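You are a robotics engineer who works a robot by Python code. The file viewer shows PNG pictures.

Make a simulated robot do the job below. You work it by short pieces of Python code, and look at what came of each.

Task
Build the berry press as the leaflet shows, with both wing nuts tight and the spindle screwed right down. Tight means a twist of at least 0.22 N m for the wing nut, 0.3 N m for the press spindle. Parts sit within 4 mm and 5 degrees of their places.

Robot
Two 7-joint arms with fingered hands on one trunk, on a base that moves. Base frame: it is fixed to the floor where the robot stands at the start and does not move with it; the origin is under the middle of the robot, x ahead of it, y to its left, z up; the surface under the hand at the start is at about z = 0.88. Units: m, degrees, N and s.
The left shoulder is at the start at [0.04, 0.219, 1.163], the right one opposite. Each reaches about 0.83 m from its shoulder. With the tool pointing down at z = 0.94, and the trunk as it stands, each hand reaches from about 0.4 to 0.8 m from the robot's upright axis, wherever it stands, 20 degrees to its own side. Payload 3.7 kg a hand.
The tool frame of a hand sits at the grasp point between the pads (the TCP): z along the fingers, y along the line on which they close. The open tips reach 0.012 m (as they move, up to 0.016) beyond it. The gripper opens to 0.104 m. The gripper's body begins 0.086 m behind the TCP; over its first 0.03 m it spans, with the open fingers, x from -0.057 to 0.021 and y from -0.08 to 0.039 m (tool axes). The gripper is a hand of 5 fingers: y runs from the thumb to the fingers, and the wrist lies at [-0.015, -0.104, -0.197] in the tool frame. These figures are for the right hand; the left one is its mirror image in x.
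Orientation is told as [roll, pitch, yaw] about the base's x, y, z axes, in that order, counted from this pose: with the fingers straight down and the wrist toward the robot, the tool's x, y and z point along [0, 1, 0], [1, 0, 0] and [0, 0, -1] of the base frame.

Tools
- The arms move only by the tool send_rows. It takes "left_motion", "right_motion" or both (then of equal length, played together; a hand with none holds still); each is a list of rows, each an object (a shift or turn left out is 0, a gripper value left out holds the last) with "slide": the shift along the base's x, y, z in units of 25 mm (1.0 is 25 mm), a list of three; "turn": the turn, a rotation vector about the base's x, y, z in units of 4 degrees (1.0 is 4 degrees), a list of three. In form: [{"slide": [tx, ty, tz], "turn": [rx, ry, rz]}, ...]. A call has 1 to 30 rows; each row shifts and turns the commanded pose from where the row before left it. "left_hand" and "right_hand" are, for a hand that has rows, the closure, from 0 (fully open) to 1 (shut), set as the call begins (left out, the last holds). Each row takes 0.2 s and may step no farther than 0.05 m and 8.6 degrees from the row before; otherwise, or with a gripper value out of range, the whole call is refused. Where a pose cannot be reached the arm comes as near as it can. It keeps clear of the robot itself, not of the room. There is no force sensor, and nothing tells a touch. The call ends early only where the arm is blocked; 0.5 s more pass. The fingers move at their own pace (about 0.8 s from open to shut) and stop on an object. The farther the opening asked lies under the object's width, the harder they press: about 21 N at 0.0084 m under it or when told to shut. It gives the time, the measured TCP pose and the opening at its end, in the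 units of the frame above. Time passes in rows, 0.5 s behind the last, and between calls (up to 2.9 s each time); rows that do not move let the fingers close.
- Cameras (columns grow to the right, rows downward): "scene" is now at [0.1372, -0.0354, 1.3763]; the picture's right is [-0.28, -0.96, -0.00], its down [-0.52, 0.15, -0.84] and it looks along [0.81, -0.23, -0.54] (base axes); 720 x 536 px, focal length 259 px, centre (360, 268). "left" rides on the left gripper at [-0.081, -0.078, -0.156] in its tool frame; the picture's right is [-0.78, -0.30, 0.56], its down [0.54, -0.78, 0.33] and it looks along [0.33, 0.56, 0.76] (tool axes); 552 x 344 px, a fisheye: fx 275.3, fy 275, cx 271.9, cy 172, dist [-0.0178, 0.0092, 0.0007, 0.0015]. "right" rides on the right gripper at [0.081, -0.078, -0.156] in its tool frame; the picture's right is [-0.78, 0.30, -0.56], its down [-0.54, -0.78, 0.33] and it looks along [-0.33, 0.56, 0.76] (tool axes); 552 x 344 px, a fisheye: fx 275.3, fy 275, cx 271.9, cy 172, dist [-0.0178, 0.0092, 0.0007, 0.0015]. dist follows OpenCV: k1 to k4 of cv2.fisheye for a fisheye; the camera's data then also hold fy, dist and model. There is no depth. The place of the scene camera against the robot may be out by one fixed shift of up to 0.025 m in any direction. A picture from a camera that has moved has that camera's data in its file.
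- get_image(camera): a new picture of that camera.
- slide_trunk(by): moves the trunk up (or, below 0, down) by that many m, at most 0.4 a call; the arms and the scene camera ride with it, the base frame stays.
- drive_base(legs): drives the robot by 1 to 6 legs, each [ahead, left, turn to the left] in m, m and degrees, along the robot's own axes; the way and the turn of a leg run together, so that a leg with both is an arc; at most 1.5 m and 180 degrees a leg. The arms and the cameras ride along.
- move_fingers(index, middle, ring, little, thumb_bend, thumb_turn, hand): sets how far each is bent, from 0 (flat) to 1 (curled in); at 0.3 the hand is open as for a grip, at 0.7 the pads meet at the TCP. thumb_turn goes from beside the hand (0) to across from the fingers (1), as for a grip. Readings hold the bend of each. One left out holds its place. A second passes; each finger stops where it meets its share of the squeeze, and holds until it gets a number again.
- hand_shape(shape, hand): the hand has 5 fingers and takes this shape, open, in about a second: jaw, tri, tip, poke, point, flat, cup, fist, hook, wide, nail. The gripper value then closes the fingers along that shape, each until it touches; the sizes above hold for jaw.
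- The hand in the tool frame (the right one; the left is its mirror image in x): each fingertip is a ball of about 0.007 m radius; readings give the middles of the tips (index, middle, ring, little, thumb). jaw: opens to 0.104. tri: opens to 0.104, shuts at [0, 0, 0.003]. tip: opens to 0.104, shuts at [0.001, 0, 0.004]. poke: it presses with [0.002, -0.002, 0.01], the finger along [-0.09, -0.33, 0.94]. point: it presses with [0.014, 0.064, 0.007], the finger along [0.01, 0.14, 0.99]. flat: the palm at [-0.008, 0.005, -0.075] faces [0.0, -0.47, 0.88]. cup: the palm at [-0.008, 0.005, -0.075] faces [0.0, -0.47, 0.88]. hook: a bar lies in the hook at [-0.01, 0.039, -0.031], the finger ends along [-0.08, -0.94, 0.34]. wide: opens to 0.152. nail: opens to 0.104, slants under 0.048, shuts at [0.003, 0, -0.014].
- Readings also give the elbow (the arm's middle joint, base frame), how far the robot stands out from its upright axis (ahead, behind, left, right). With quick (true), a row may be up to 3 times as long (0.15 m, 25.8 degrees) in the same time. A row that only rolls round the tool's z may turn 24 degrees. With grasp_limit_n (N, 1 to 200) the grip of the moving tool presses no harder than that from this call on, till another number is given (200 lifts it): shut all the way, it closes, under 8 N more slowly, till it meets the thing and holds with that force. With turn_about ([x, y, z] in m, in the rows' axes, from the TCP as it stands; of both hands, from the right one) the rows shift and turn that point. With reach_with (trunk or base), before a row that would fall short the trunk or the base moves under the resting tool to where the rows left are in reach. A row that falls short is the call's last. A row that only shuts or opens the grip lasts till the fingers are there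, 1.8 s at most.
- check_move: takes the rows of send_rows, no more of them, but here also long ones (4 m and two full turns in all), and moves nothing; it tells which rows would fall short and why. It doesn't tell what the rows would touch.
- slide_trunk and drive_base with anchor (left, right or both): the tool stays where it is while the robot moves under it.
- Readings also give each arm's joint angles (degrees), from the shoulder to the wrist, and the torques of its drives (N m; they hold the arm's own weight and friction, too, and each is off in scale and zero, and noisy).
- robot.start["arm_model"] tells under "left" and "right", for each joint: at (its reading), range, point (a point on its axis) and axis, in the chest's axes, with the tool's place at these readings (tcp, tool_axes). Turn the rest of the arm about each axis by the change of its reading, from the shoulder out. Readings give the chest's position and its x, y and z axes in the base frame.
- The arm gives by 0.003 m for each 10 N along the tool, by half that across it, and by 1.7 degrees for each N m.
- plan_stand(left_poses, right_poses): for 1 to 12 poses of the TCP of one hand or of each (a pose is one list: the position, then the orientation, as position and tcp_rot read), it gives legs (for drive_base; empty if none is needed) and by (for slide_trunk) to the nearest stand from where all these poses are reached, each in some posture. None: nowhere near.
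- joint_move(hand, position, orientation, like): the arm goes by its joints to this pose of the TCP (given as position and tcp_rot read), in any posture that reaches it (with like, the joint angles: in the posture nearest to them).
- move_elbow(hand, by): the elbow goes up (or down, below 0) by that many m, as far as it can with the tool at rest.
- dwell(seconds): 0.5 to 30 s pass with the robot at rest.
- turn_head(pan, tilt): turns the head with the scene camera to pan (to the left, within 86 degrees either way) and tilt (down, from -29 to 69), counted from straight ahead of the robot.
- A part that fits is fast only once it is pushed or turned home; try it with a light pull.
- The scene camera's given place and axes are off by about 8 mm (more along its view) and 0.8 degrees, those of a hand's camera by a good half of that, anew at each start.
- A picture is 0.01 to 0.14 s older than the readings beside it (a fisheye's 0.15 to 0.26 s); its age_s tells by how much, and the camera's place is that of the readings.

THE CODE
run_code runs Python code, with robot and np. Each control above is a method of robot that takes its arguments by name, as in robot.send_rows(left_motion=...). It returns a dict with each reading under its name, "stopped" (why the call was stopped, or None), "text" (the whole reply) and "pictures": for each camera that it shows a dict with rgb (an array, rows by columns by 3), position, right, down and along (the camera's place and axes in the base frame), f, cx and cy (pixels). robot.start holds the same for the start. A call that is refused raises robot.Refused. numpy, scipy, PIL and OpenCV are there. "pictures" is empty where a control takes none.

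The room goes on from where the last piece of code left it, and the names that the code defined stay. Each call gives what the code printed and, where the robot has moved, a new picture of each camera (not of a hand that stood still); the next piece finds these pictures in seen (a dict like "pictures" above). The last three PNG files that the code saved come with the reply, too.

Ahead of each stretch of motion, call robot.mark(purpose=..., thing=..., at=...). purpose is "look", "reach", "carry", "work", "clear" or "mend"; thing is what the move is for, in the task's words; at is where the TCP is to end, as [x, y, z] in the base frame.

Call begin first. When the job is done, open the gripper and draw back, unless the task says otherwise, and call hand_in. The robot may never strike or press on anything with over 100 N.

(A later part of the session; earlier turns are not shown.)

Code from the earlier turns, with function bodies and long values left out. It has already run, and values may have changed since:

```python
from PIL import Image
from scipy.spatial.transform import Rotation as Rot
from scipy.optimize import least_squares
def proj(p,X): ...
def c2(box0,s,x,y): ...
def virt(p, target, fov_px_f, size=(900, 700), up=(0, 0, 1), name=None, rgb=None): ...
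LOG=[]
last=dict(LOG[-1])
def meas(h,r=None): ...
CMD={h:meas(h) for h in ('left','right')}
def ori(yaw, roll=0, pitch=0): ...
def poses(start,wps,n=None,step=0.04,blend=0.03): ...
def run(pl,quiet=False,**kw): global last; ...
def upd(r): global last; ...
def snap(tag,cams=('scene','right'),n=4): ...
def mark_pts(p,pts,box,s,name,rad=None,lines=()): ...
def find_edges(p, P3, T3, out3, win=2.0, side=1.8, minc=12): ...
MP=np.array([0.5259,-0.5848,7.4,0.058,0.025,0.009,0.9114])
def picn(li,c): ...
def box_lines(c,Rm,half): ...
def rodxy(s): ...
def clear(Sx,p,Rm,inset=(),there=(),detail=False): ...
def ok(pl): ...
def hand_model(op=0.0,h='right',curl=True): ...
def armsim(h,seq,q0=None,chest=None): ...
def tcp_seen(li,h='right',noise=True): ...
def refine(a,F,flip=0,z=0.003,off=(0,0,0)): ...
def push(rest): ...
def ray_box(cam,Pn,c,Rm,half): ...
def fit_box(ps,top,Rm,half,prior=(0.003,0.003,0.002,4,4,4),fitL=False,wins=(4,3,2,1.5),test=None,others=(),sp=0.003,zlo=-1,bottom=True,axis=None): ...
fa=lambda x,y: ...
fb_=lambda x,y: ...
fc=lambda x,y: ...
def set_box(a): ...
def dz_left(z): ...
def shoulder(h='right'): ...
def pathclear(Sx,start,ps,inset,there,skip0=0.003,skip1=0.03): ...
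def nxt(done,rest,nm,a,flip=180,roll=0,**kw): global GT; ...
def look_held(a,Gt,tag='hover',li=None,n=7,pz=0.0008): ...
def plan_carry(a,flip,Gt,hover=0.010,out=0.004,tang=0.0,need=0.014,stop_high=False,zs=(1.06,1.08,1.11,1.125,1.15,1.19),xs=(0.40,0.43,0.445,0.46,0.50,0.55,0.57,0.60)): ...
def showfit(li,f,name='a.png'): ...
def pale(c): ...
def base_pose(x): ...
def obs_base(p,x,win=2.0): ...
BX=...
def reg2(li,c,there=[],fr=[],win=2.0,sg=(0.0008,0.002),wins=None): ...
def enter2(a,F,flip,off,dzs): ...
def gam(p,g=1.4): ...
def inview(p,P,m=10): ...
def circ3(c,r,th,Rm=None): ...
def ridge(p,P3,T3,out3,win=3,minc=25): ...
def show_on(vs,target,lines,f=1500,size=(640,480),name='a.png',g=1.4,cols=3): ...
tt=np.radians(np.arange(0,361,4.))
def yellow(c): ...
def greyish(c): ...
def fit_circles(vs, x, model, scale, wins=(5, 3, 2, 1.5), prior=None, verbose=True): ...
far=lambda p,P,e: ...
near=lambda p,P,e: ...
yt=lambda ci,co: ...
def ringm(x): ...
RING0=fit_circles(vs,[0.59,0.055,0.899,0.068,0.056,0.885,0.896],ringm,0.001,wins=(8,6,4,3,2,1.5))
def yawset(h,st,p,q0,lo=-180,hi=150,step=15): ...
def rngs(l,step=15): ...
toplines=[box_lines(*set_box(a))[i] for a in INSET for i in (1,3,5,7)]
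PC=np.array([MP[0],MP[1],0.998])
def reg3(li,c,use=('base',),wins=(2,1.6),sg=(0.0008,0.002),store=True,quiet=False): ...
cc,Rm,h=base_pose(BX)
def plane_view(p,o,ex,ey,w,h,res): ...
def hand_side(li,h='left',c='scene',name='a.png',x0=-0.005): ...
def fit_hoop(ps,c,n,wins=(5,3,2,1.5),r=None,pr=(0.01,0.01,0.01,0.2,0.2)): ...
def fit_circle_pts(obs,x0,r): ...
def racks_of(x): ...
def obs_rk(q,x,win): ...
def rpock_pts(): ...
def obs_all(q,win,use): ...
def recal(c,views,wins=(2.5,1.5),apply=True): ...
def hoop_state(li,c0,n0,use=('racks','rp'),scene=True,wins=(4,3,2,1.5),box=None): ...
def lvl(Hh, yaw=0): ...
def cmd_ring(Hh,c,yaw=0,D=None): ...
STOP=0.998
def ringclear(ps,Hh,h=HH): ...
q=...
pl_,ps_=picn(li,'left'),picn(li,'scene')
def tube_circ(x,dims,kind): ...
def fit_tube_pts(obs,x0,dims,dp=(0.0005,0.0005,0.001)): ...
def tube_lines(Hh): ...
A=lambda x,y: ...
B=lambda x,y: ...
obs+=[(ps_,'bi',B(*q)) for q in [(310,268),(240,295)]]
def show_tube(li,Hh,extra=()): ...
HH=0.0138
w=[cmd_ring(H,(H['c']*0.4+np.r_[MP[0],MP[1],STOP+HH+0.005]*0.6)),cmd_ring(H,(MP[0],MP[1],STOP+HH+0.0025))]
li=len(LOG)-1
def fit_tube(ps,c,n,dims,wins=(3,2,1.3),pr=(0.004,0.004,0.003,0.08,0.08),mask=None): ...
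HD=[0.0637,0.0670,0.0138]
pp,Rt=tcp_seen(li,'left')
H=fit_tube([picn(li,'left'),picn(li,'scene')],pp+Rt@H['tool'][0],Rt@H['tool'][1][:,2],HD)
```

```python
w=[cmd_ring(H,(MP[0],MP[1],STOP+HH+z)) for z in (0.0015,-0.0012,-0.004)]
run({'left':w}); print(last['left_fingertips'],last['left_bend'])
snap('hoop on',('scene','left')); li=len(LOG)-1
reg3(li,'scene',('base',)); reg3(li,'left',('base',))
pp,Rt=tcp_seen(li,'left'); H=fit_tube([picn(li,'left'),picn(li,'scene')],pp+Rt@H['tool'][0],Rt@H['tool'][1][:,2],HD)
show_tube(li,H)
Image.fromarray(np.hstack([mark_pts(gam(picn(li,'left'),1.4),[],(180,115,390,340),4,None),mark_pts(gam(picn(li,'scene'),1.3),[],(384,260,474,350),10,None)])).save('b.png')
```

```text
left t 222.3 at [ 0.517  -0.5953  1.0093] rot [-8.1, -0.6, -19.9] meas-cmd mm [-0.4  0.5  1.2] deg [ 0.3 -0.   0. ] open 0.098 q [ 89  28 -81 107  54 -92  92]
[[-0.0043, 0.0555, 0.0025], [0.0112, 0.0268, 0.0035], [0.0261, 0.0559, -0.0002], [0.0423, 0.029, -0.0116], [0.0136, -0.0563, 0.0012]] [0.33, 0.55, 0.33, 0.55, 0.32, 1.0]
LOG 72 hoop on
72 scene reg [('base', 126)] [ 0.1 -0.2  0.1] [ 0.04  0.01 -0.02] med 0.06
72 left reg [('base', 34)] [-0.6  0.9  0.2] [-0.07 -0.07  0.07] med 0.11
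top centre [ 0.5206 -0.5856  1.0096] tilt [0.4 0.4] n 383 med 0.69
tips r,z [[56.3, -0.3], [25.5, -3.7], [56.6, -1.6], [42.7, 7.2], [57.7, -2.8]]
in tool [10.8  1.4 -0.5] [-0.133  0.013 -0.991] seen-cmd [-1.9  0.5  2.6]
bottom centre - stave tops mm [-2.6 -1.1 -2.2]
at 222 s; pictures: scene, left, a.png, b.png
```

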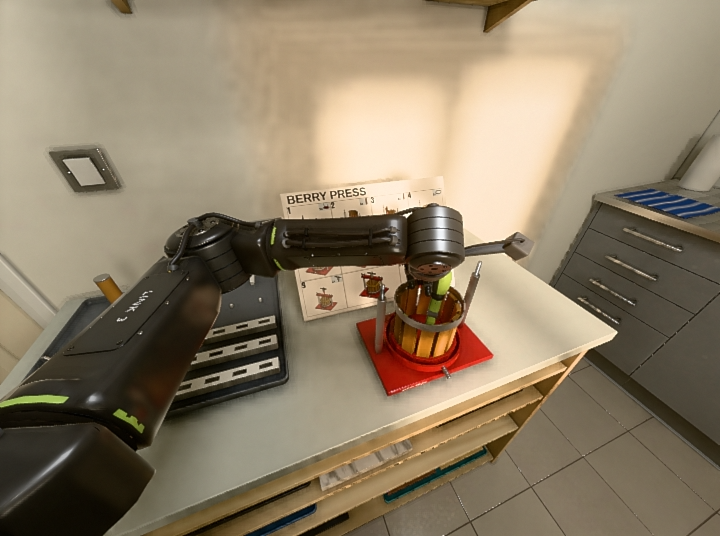

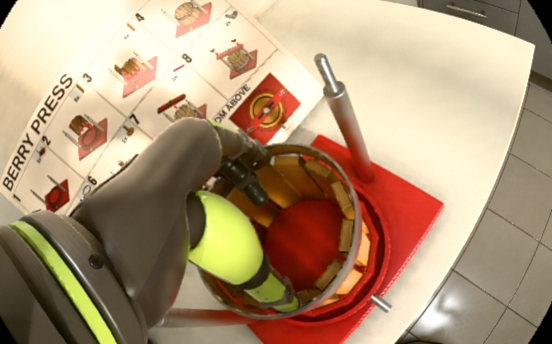

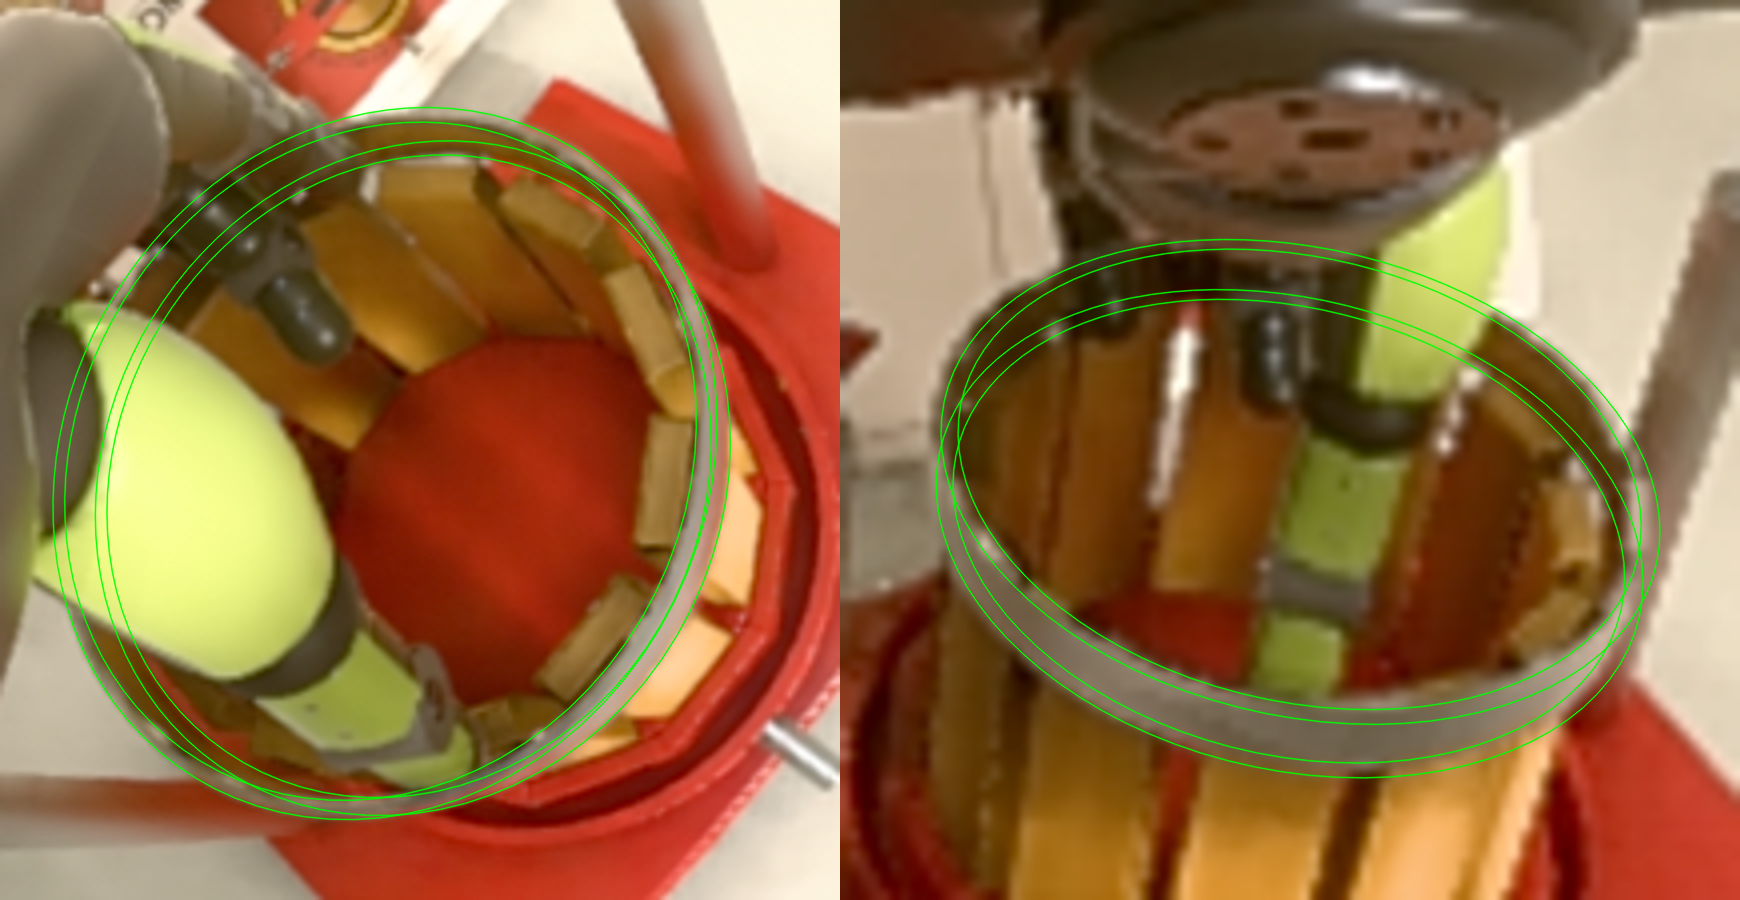

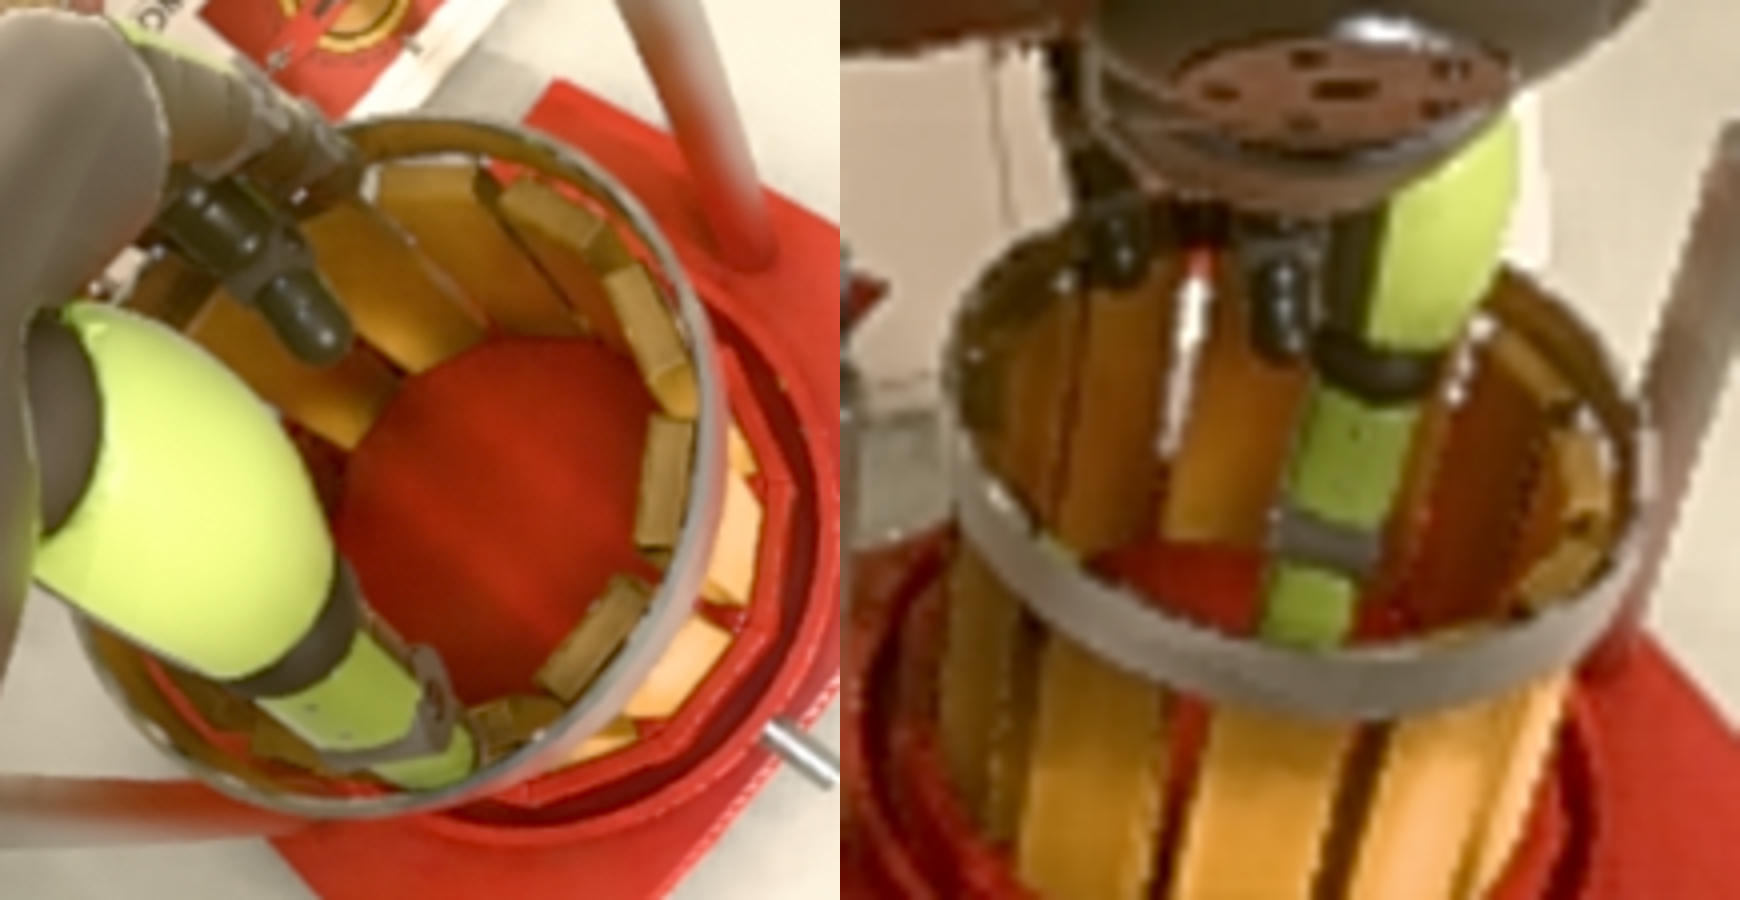

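```python
G=H['tool']; pm,Rm_=meas('left'); c0=pm+Rm_@G[0]; print('by reading',np.round((c0-[0,0,HH]-PC)*1000,1))
Hs=fit_tube([picn(li,'scene')],c0,Rm_@G[1][:,2],HD,wins=(1.5,1.5,1.2),pr=(0.001,0.001,0.001,0.01,0.01)); print('scene',np.round((Hs['c']-[0,0,HH]-PC)*1000,1))
# rods as landmarks: silhouette edges of the two posts
def obs_rods(q,win,zs=np.arange(0.93,1.04,0.008)):
    out=[]
    for s_ in (1,-1):
        c=np.r_[rodxy(s_),0]; d=c-q['position']; d[2]=0; D=np.linalg.norm(d); d/=D; n=np.array([-d[1],d[0],0]); a=0.008/D
        if a>0.6: continue
        for sg in (1,-1):
            e=n*sg*np.sqrt(1-a*a)-d*a; P=c+0.008*e+np.outer(zs,[0,0,1]); k=(P-q['position'])@q['along']>0.02
            if not k.any(): continue
            P=P[k]; tg,nn,ci,co,o=find_edges(q,P,np.tile([0,0,1.],(len(P),1)),np.tile(e,(len(P),1)),win,minc=25,side=1.8); o&=pale(co)&(co.mean(1)>ci.mean(1))
            if o.any(): out.append(('rod',P[o],tg[o],nn[o]))
    return out
def pale(c):
    r,g,b=c[...,0]+1e-6,c[...,1],c[...,2]; return (g/r>0.72)&(r>70)
for l in (70,71,72):
    q=picn(l,'left'); cc,Rm,h=base_pose(BX); U,tg,nn=obs_base(q,BX,2.5); print(l,len(U),[(len(o[1]),np.round(np.median(np.sum((o[2]-proj(q,o[1]))*o[3],1)),1)) for o in obs_rods(q,3)])
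q=picn(72,'left'); cc,Rm,h=base_pose(BX)
mark_pts(q,[],(150,40,480,344),4,'a.png',lines=box_lines(cc,Rm,h)+toplines+[circ3(np.r_[rodxy(s_),z],r,tt)[0] for s_ in (1,-1) for z,r in ((0.893,0.008),(1.045,0.008),(1.077,0.004))]);
```

```text
by reading [-1.1 -1.  -3.5]
top centre [ 0.5223 -0.5845  1.0092] tilt [0.8 0.7] n 225 med 0.51
scene [-0.8  0.1 -2.6]
Traceback (most recent call last):
  File "code132", line 18, in <module>
    q=picn(l,'left'); cc,Rm,h=base_pose(BX); U,tg,nn=obs_base(q,BX,2.5); print(l,len(U),[(len(o[1]),np.round(np.median(np.sum((o[2]-proj(q,o[1]))*o[3],1)),1)) for o in obs_rods(q,3)])
                                                                                                                                                                        ~~~~~~~~^^^^^
  File "code132", line 7, in obs_rods
    c=np.r_[rodxy(s_),0]; d=c-q['position']; d[2]=0; D=np.linalg.norm(d); d/=D; n=np.array([-d[1],d[0],0]); a=0.008/D
                            ~^~~~~~~~~~~~~~
ValueError: operands could not be broadcast together with shapes (4,) (3,)
at 222 s; pictures: none, as the robot has not moved
```

```python
print(rodxy(1),rodxy(-1))
def obs_rods(q,win,zs=np.arange(0.93,1.04,0.008)):
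    out=[]
    for s_ in (1,-1):
        c=np.r_[rodxy(s_)[:2],0]; d=c-q['position']; d[2]=0; D=np.linalg.norm(d); d/=D; n=np.array([-d[1],d[0],0]); a=0.008/D
        if a>0.6: continue
        for sg in (1,-1):
            e=n*sg*np.sqrt(1-a*a)-d*a; P=c+0.008*e+np.outer(zs,[0,0,1]); k=(P-q['position'])@q['along']>0.02
            if not k.any(): continue
            P=P[k]; tg,nn,ci,co,o=find_edges(q,P,np.tile([0,0,1.],(len(P),1)),np.tile(e,(len(P),1)),win,minc=25,side=1.8); o&=pale(co)&(co.mean(1)>ci.mean(1))
            if o.any(): out.append(('rod',P[o],tg[o],nn[o]))
    return out
for l in (70,71,72):
    q=picn(l,'left'); cc,Rm,h=base_pose(BX); U,tg,nn=obs_base(q,BX,2.5); print(l,len(U),[(len(o[1]),np.round(np.median(np.sum((o[2]-proj(q,o[1]))*o[3],1)),1)) for o in obs_rods(q,3)])
q=picn(72,'left'); cc,Rm,h=base_pose(BX)
mark_pts(q,[],(150,40,480,344),4,'a.png',lines=box_lines(cc,Rm,h)+toplines+[circ3(np.r_[rodxy(s_)[:2],z],r,tt)[0] for s_ in (1,-1) for z,r in ((0.893,0.008),(1.045,0.008),(1.077,0.004))]);
```

```text
[ 0.51   -0.4855  0.    ] [ 0.5362 -0.6838  0.    ]
70 73 [(14, np.float64(-0.9)), (10, np.float64(0.1)), (7, np.float64(1.2)), (14, np.float64(-1.7))]
71 69 [(14, np.float64(-1.6)), (10, np.float64(0.9)), (8, np.float64(-0.5)), (14, np.float64(-0.4))]
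72 60 [(13, np.float64(-0.3)), (10, np.float64(-0.2)), (8, np.float64(-2.2)), (14, np.float64(1.4))]
at 222 s; pictures: a.png
```

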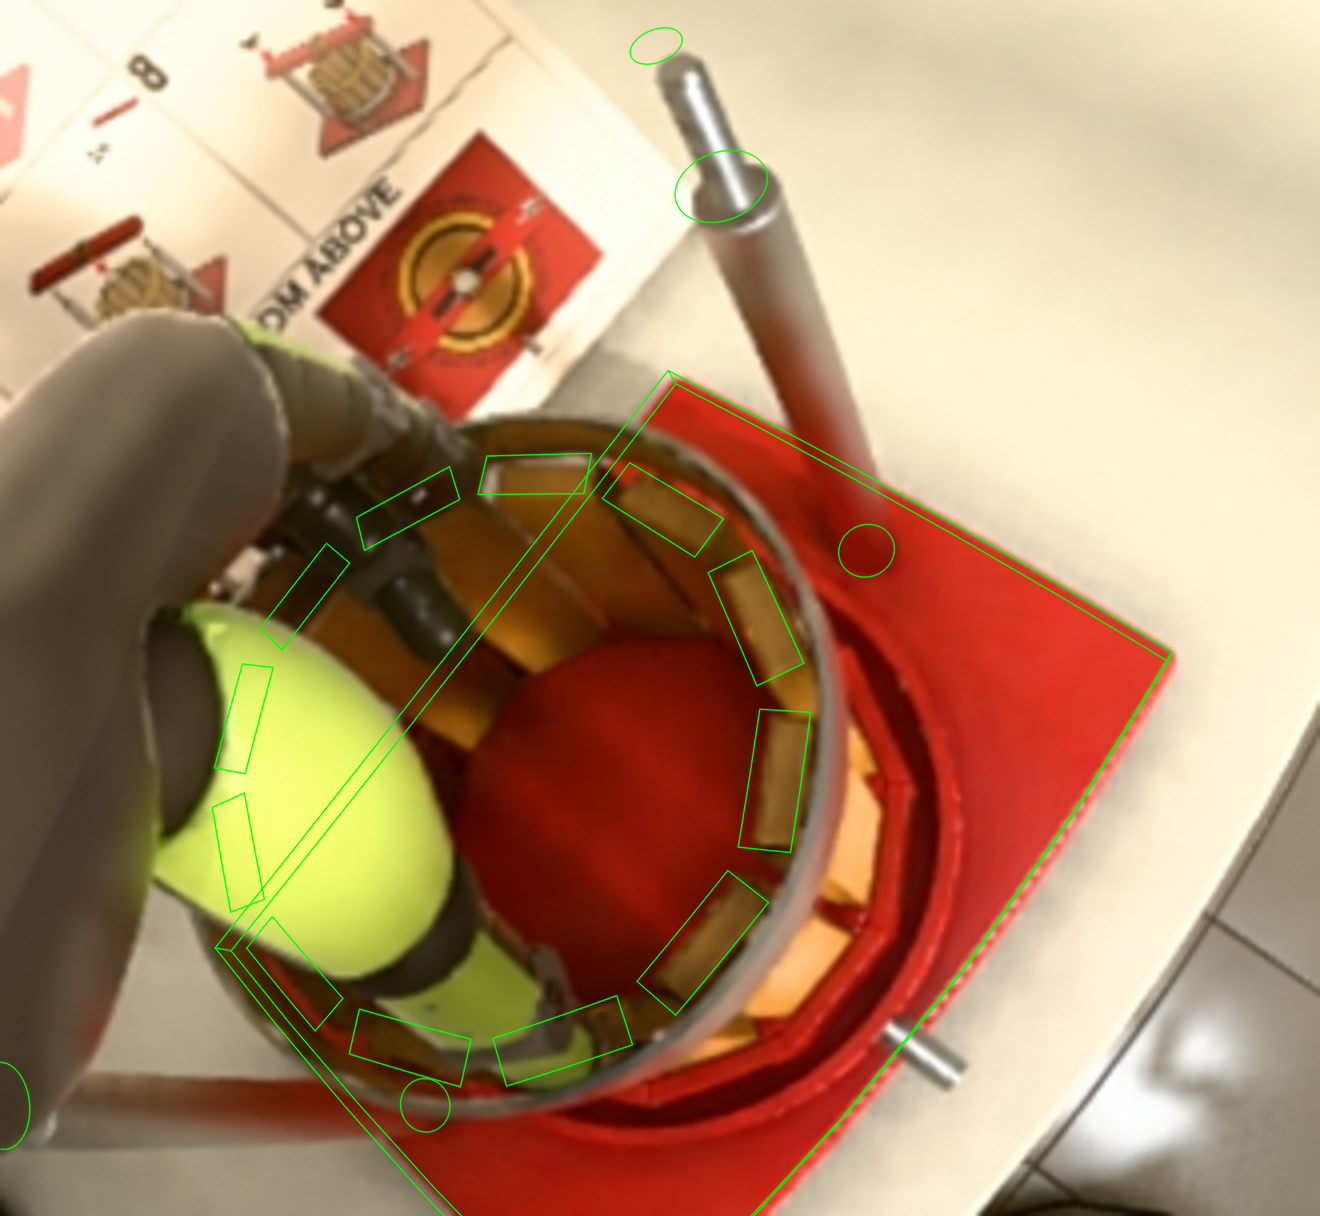

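```python
robot.mark(purpose='clear',thing='steel hoop',at=[float(v) for v in CMD['left'][0]])
r=upd(robot.move_fingers(index=0.47,middle=0.6,ring=0.49,little=0.6,thumb_bend=0.47,hand='left')); print(last['left_fingertips'],last['left_bend'])
snap('hoop released',('scene','left')); li=len(LOG)-1
Image.fromarray(np.hstack([mark_pts(gam(picn(li,'left'),1.4),[],(180,115,410,340),4,None),mark_pts(gam(picn(li,'scene'),1.3),[],(375,275,475,385),900/110,None)[:900]])).save('a.png')
```

```text
[[-0.0068, 0.0504, 0.0038], [0.0113, 0.0198, 0.0038], [0.028, 0.0471, 0.0022], [0.0433, 0.0221, -0.0117], [0.0058, -0.0518, 0.0001]] [0.37, 0.6, 0.39, 0.6, 0.38, 1.0]
LOG 73 hoop released
at 224 s; pictures: scene, left, a.png
```

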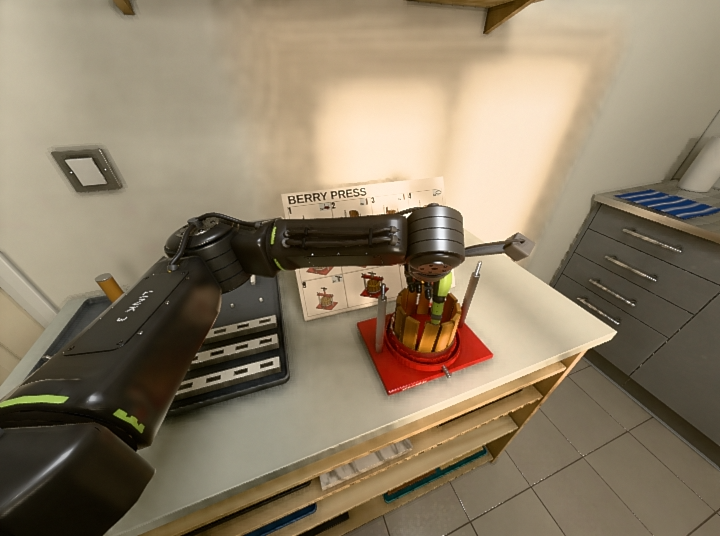

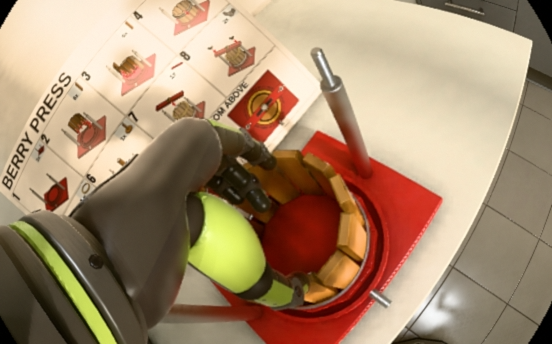

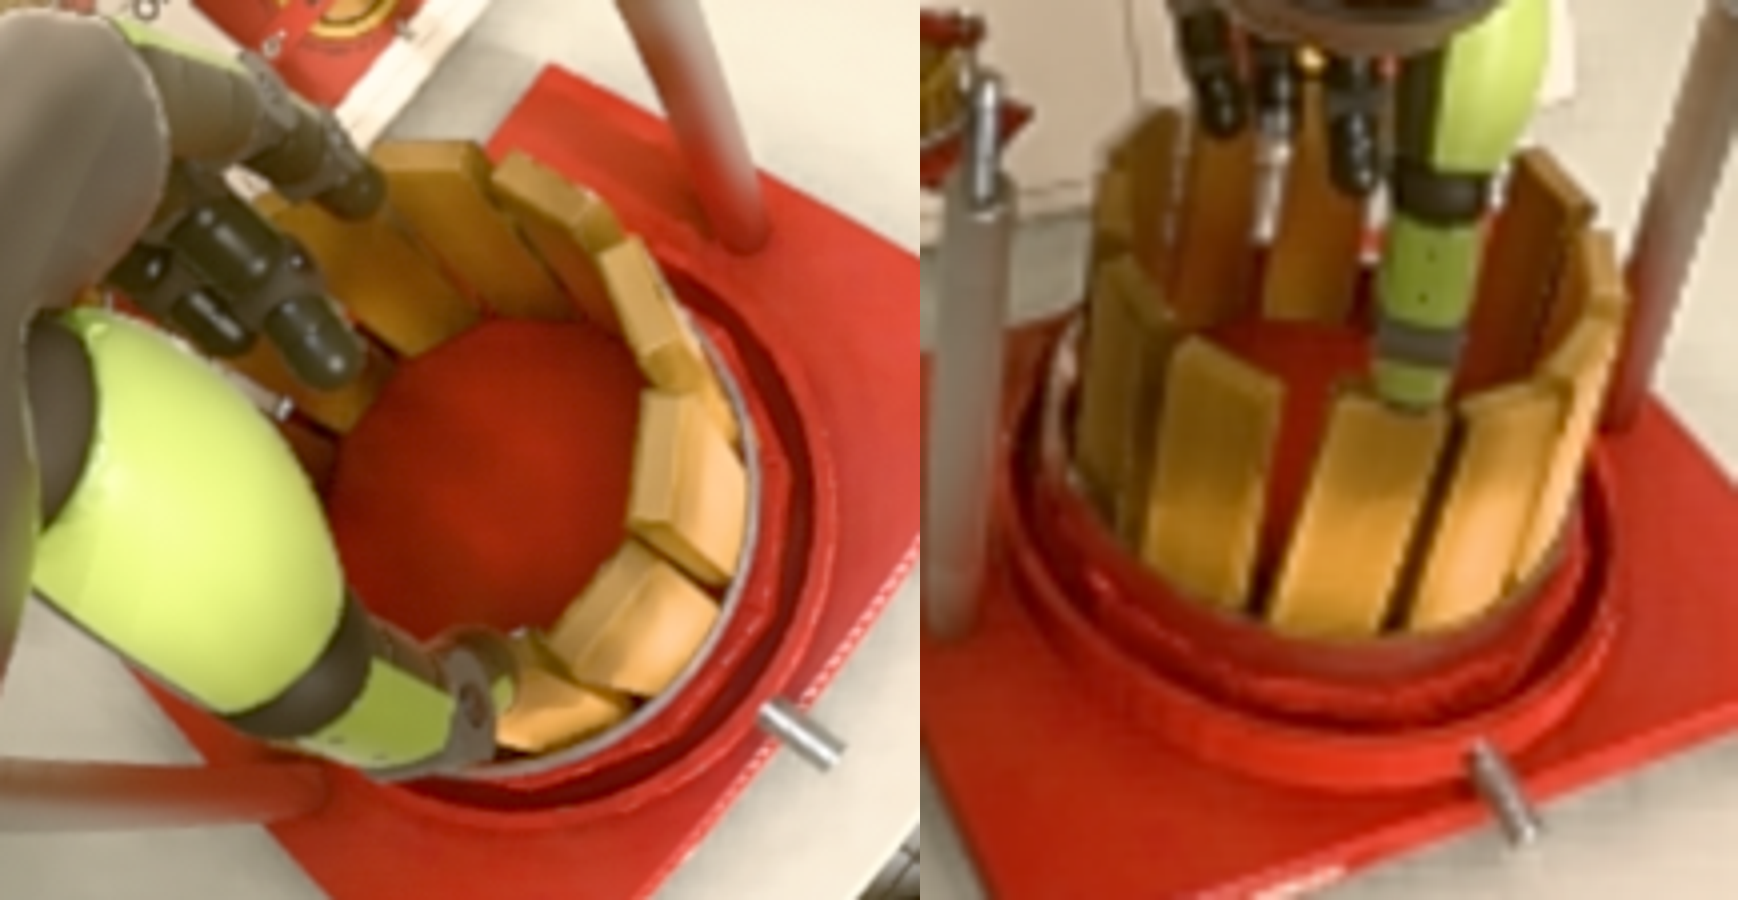

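```python
p0,Rc=CMD['left']
Rg=ori(-20,6.3,-0.3); CT=np.array([0.0055,0,0.0026])
g=np.r_[RING0[:2],RING0[2]-0.0022]-Rg@CT
# rise first, then look at the staves on the way
up=[(p0+[0,0,z],Rc) for z in (0.004,0.014,0.035)]
rest=poses(up[-1],[(p0+[0,0.005,0.105],Rc),((0.525,-0.45,1.115),Rg),((0.57,-0.12,1.06),Rg),(g+[0,-0.004,0.07],Rg),(g+[0,0,0.03],Rg),(g+[0,0,0.006],Rg)],step=0.044,blend=0.035)
pl={'left':up+rest}; print(len(pl['left']))
Sx=hand_model(0.035,'left',False); print(min(clear(Sx,p,Rm) for p,Rm in pl['left']))
for q,el,wr,e in armsim('left',pl['left'])[::4]: print(np.round(q),np.round(el,3),np.round(wr,3),round(e,4))
print(ok(pl))
```

```text
24
0.03710858780834998
[ 89.  27. -81. 106.  54. -92.  92.] [ 0.526 -0.244  1.16 ] [ 0.432 -0.519  1.204] 0.0
[ 96.  26. -76. 103.  61. -97.  88.] [ 0.523 -0.248  1.199] [ 0.432 -0.515  1.278] 0.0
[  98.   50.  -68.  123.   72. -101.   82.] [ 0.52  -0.115  1.2  ] [ 0.439 -0.376  1.307] 0.0
[ 92.  88. -63. 134.  81. -87.  61.] [0.414 0.058 1.172] [ 0.462 -0.21   1.281] 0.0
[ 91. 119. -72. 125.  92. -69.  24.] [0.26  0.126 1.166] [ 0.484 -0.045  1.249] 0.0
[ 95. 128. -90. 104. 101. -59. -12.] [0.208 0.129 1.144] [0.499 0.102 1.168] 0.0
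True
at 224 s; pictures: scene
```

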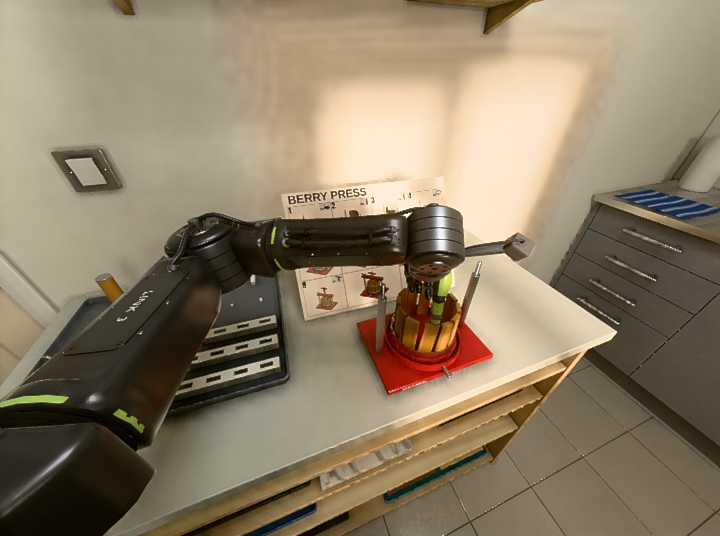

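```python
rest=poses(up[-1],[(p0+[0,0.005,0.105],Rc),((0.525,-0.45,1.115),Rg),((0.57,-0.12,1.06),Rg),(g+[0,-0.004,0.075],Rg),(g+[0,0,0.035],Rg),(g+[0,0,0.012],Rg)],step=0.044,blend=0.035)
pl={'left':up+rest}
robot.mark(purpose='reach',thing='yellow ring',at=[float(v) for v in g])
run(pl); print(last['left_fingertips'],last['left_bend'])
snap('over ring',('scene','left')); li=len(LOG)-1
reg3(li,'scene',('base',)); reg3(li,'left',('ring','racks','rp'),wins=(3,2,1.5))
pp,Rt=tcp_seen(li,'left'); print('seen-cmd',np.round((pp-CMD['left'][0])*1000,1)); tp=[pp+Rt@np.array(t) for t in last['left_fingertips']]; print(np.round(np.array(tp)-RING0[:3],4))
mark_pts(gam(picn(li,'left'),1.8),tp,(170,110,400,335),5,'a.png',rad=0.007,lines=[circ3(RING0[:3],RING0[3],tt)[0],circ3(RING0[:3],RING0[4],tt)[0],circ3(RING0[:3]-[0,0,0.003],RING0[4],tt)[0],circ3(RING0[:3]-[0,0,0.0138],RING0[3],tt)[0]])
p=picn(li,'scene'); d=np.linalg.norm(PC-p['position']); q=virt(gam(p,1.2),PC-[0,0,0.04],4300*d,(900,900))
hl=[circ3((MP[0],MP[1],z),0.067,tt)[0] for z in (0.9149,0.9149+0.0138)]
Image.fromarray(np.hstack([q['rgb'],mark_pts(q,[],(0,0,900,900),1,None,lines=toplines+hl)])).save('b.png')
```

```text
left t 229.9 at [0.5873 0.0515 0.9121] rot [-6.3, -0.3, -20.0] meas-cmd mm [0.  1.6 0.5] deg [-0. -0. -0.] open 0.0687 q [ 102  129 -103   99   99  -53  -19]
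[[-0.0074, 0.0472, 0.0041], [0.0113, 0.0198, 0.0038], [0.0289, 0.0374, 0.0006], [0.0433, 0.0221, -0.0117], [-0.0004, -0.0346, -0.0026]] [0.38, 0.6, 0.47, 0.6, 0.45, 1.0]
LOG 74 over ring
74 scene reg [('base', 132)] [ 0.  -0.2  0.1] [ 0.03  0.01 -0.01] med 0.05
74 left reg [('ring', 24), ('ring', 21), ('racks', 27), ('racks', 24), ('racks', 19), ('rp', 69)] [-1.4  1.1 -1.6] [-0.01 -0.05  0.02] med 0.27
seen-cmd [-1.3  2.2  1.7]
[[ 0.0386 -0.0261  0.0116]
 [ 0.0192  0.0008  0.0098]
 [ 0.0418  0.0115  0.0111]
 [ 0.0328  0.0315  0.0217]
 [-0.0357  0.0091  0.0173]]
at 230 s; pictures: scene, left, a.png, b.png
```

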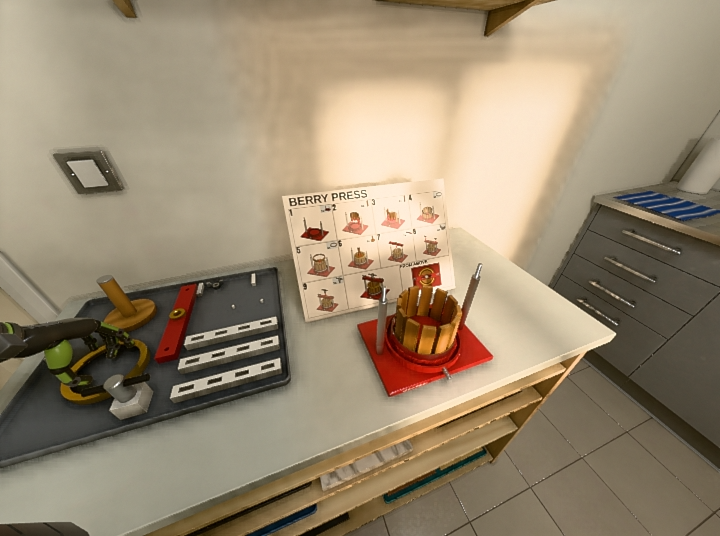

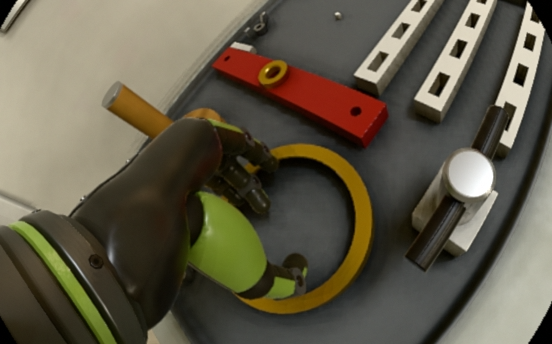

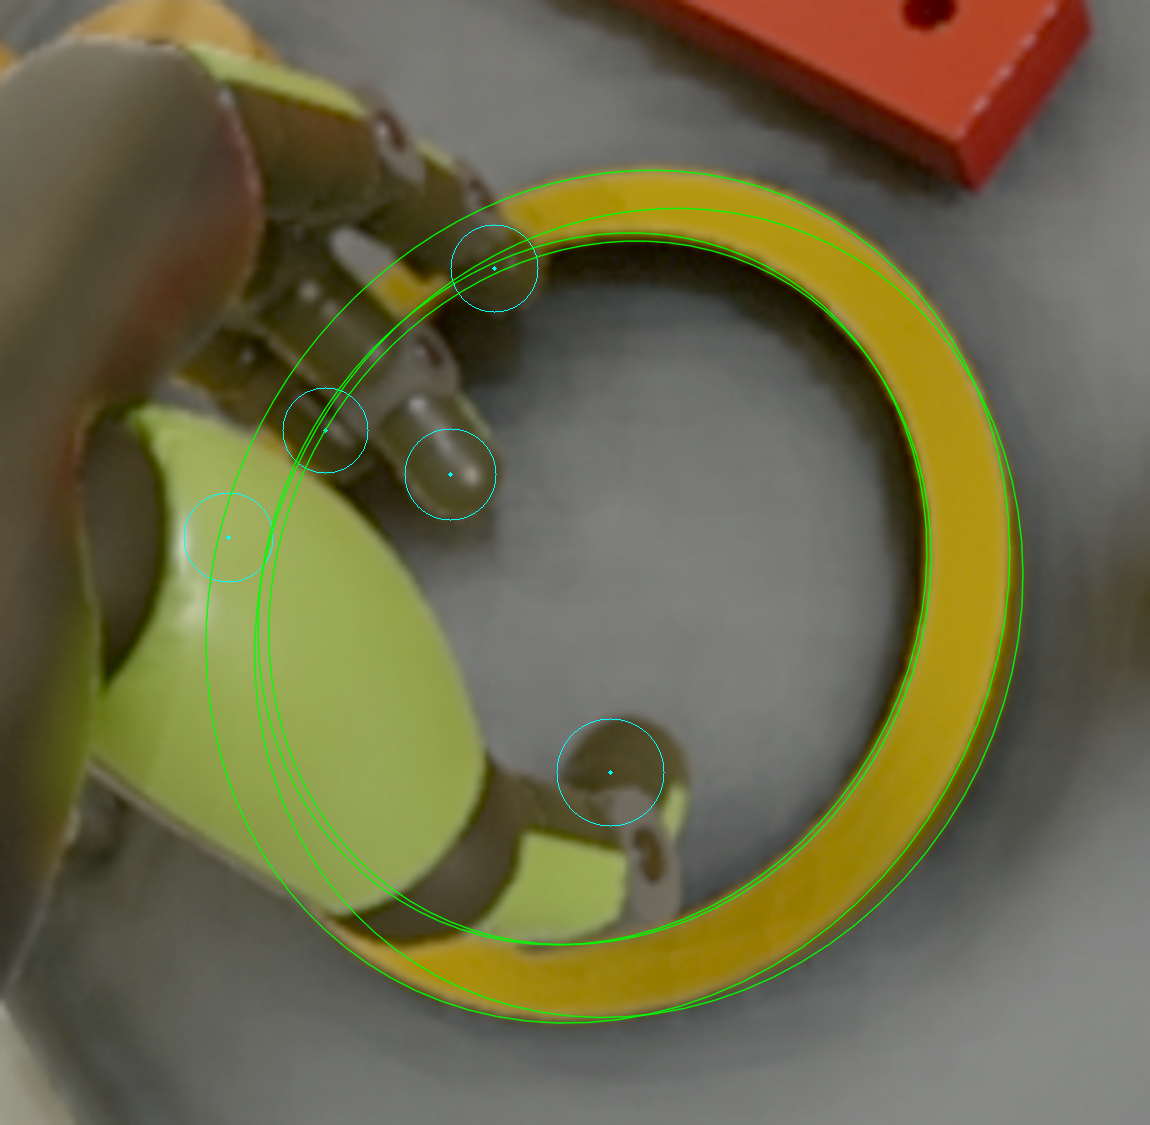

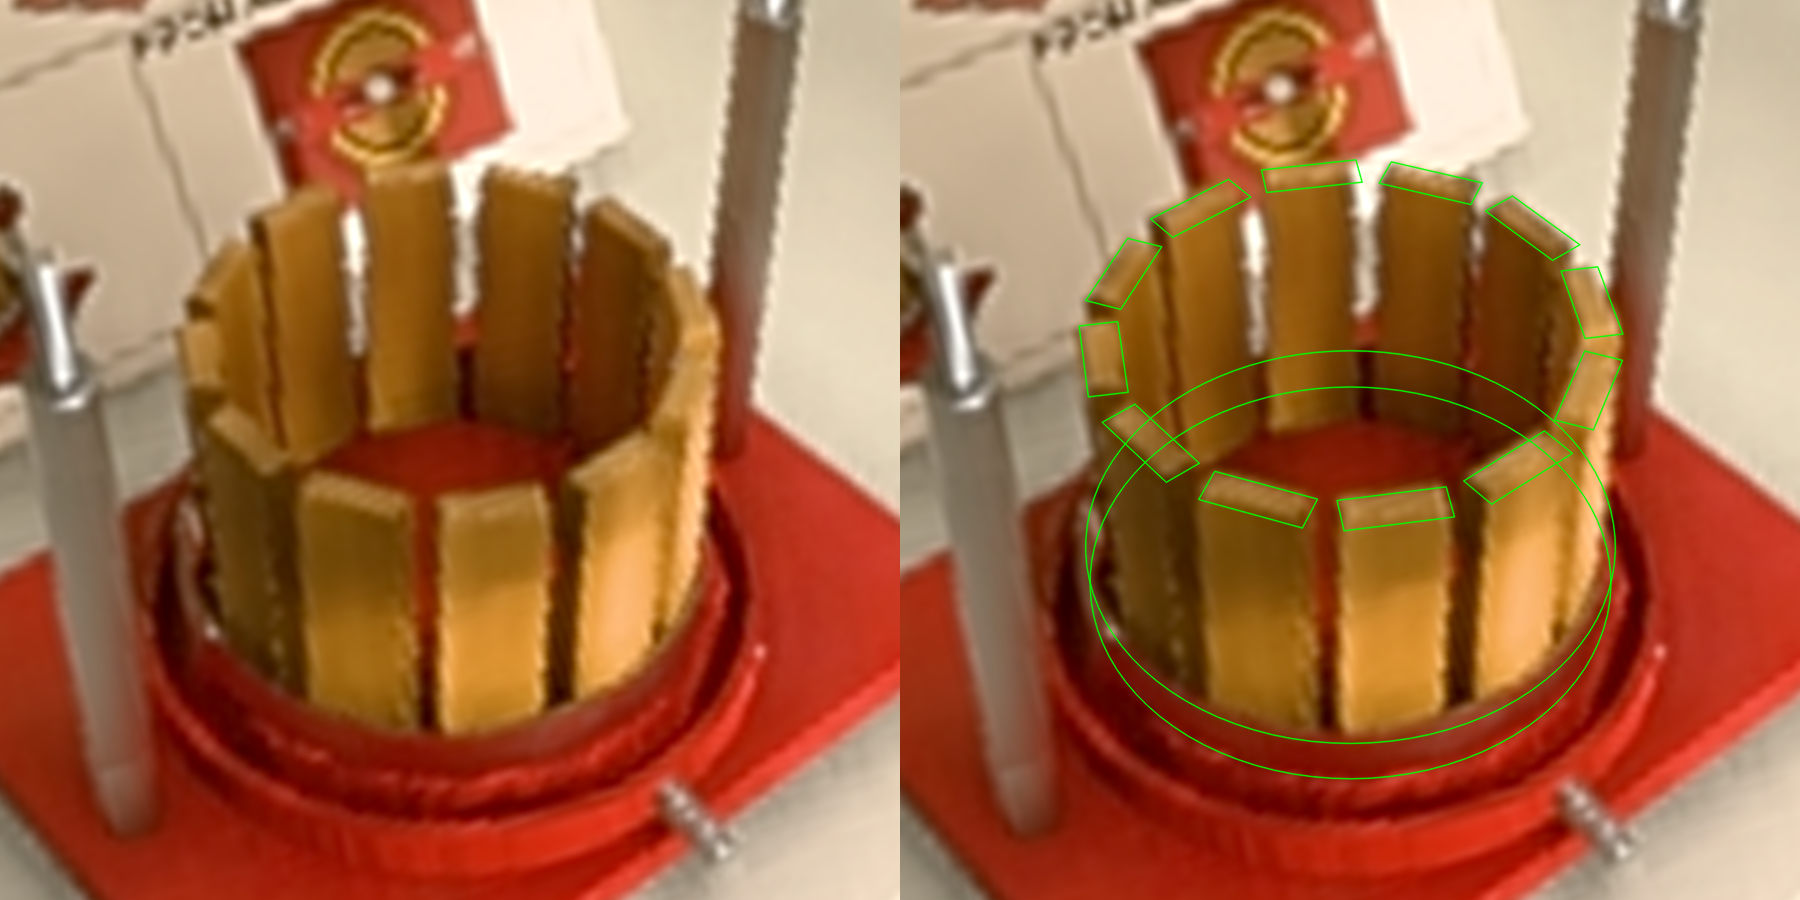

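```python
CMD['left']=(CMD['left'][0]+[0,0.0010,0.0008],CMD['left'][1])   # steady offset seen over the last moves
p0,Rc=CMD['left']; gg=g+[0.0006,-0.0006,-0.0003]
run({'left':[(gg+[0,0,0.005],Rc),(gg,Rc)]})
r=upd(robot.move_fingers(index=0.335,middle=0.72,ring=0.39,thumb_bend=0.29,hand='left')); print(last['left_fingertips'],last['left_bend'])
p0,Rc=CMD['left']
robot.mark(purpose='carry',thing='yellow ring',at=[MP[0],MP[1],1.0])
run({'left':[(p0+[0,0,z],Rc) for z in (0.0,0.003,0.009,0.018,0.028)]}); print(last['left_fingertips'],last['left_bend'])
snap('ring lifted',('scene','left')); li=len(LOG)-1
def ringm2(x):
    Rm=Rot.from_rotvec([-x[4],x[3],0]).as_matrix(); c=np.array(x[:3]); n=Rm[:,2]
    anyy=lambda p,P,e:np.ones(len(P),bool)
    t1=lambda ci,co:yellow(ci)&(co.sum(1)<0.8*ci.sum(1))|yellow(ci)&~yellow(co)&~((co[:,1]>co[:,0])&(co[:,2]<0.75*co[:,1]))
    return [(c,RING0[3],Rm,1,anyy,t1),(c,RING0[4],Rm,-1,anyy,t1)]
def ring_state(li,c0,n0,use,wins=(5,3,2,1.5),extra=(),pr=(0.01,0.01,0.01,0.2,0.2)):
    reg3(li,'scene',('base',),quiet=True); reg3(li,'left',use,wins=(3,2,1.5))
    x=fit_circles([picn(li,'left')],np.r_[c0,n0[0]/n0[2],n0[1]/n0[2]],ringm2,[.001]*3+[.02]*2,wins=wins,prior=pr)
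    x=fit_circles([picn(li,'left'),picn(li,'scene')],x,ringm2,[.001]*3+[.02]*2,wins=(2,1.5),prior=pr)
    Hh=dict(c=x[:3],R=ringm2(x)[0][2],x=x,dims=np.array([RING0[4],RING0[3],0.0138])); print('tilt',np.round(np.degrees(x[3:]),1))
    pp,Rt=tcp_seen(li,'left'); tp=np.array([pp+Rt@np.array(t) for t in LOG[li]['left_fingertips']]); loc=(tp-Hh['c'])@Hh['R']; print('tips r,z',np.round(np.c_[np.hypot(loc[:,0],loc[:,1]),loc[:,2]]*1000,1).tolist())
    Hh['tool']=(Rt.T@(Hh['c']-pp),Rt.T@Hh['R']); Hh['cmd']=CMD['left']; print('in tool',np.round(Hh['tool'][0]*1000,1),np.round(Hh['tool'][1][:,2],3),'seen-cmd',np.round((pp-CMD['left'][0])*1000,1))
    print('bottom centre - stave tops mm',np.round((Hh['c']-Hh['R'][:,2]*0.0138-PC)*1000,1))
    ln=[tube_lines(Hh)[i] for i in (0,1,3)]+list(extra); a=mark_pts(gam(picn(li,'left'),1.5),tp,(175,110,400,335),4,None,rad=0.007,lines=ln)
    u,v=np.round(proj(picn(li,'scene'),Hh['c'])[0]).astype(int); b=mark_pts(gam(picn(li,'scene'),1.4),[],(u-50,v-50,u+50,v+50),9,None,lines=ln)
    Image.fromarray(np.hstack([a,b])).save('a.png'); return Hh
H=ring_state(li,RING0[:3]+[0,0,0.028],[0,0,1.],('racks','rp'))
```

```text
left t 230.7 at [0.5869 0.0479 0.8999] rot [-6.3, -0.3, -20.0] meas-cmd mm [-1.  -1.4  0.6] deg [-0. -0. -0.] open 0.067 q [ 102  129 -106   99   99  -51  -19]
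[[-0.0058, 0.0468, 0.0065], [0.0107, 0.0029, 0.0006], [0.0281, 0.0467, 0.0015], [0.0433, 0.0221, -0.0117], [0.0094, -0.0471, 0.0042]] [0.37, 0.72, 0.4, 0.6, 0.34, 1.0]
left t 233.6 at [0.5876 0.0475 0.9282] rot [-6.2, -0.2, -20.1] meas-cmd mm [-0.3 -1.8  0.9] deg [ 0.1  0.1 -0.1] open 0.0812 q [ 101  129 -100  100   99  -55  -17]
[[-0.0054, 0.0419, 0.0065], [0.0107, 0.0029, 0.0006], [0.0264, 0.0418, -0.0004], [0.0433, 0.0221, -0.0117], [0.0075, -0.053, 0.0019]] [0.4, 0.72, 0.45, 0.6, 0.32, 1.0]
LOG 75 ring lifted
75 left reg [('racks', 31), ('racks', 29), ('racks', 24), ('rp', 86)] [ 0.3 -2.  -0.3] [ 0.17  0.04 -0.06] med 0.23
[ 0.5858  0.0569  0.9259  0.0247 -0.0239] n [61, 58] med 0.26 sd [0.0001 0.0001 0.0001 0.0038 0.0034]
[ 0.5857  0.057   0.926   0.0245 -0.0199] n [125, 119] med 0.31 sd [0.0001 0.0001 0.0001 0.0025 0.0022]
tilt [ 1.4 -1.1]
tips r,z [[48.3, -1.2], [7.5, 1.3], [49.5, 1.8], [44.7, 10.3], [48.8, -1.5]]
in tool [ 8.3 -4.2  2. ] [-0.12   0.035 -0.992] seen-cmd [-1.  -1.3  1.6]
bottom centre - stave tops mm [ 62.3 641.9 -85.8]
at 234 s; pictures: scene, left, a.png
```

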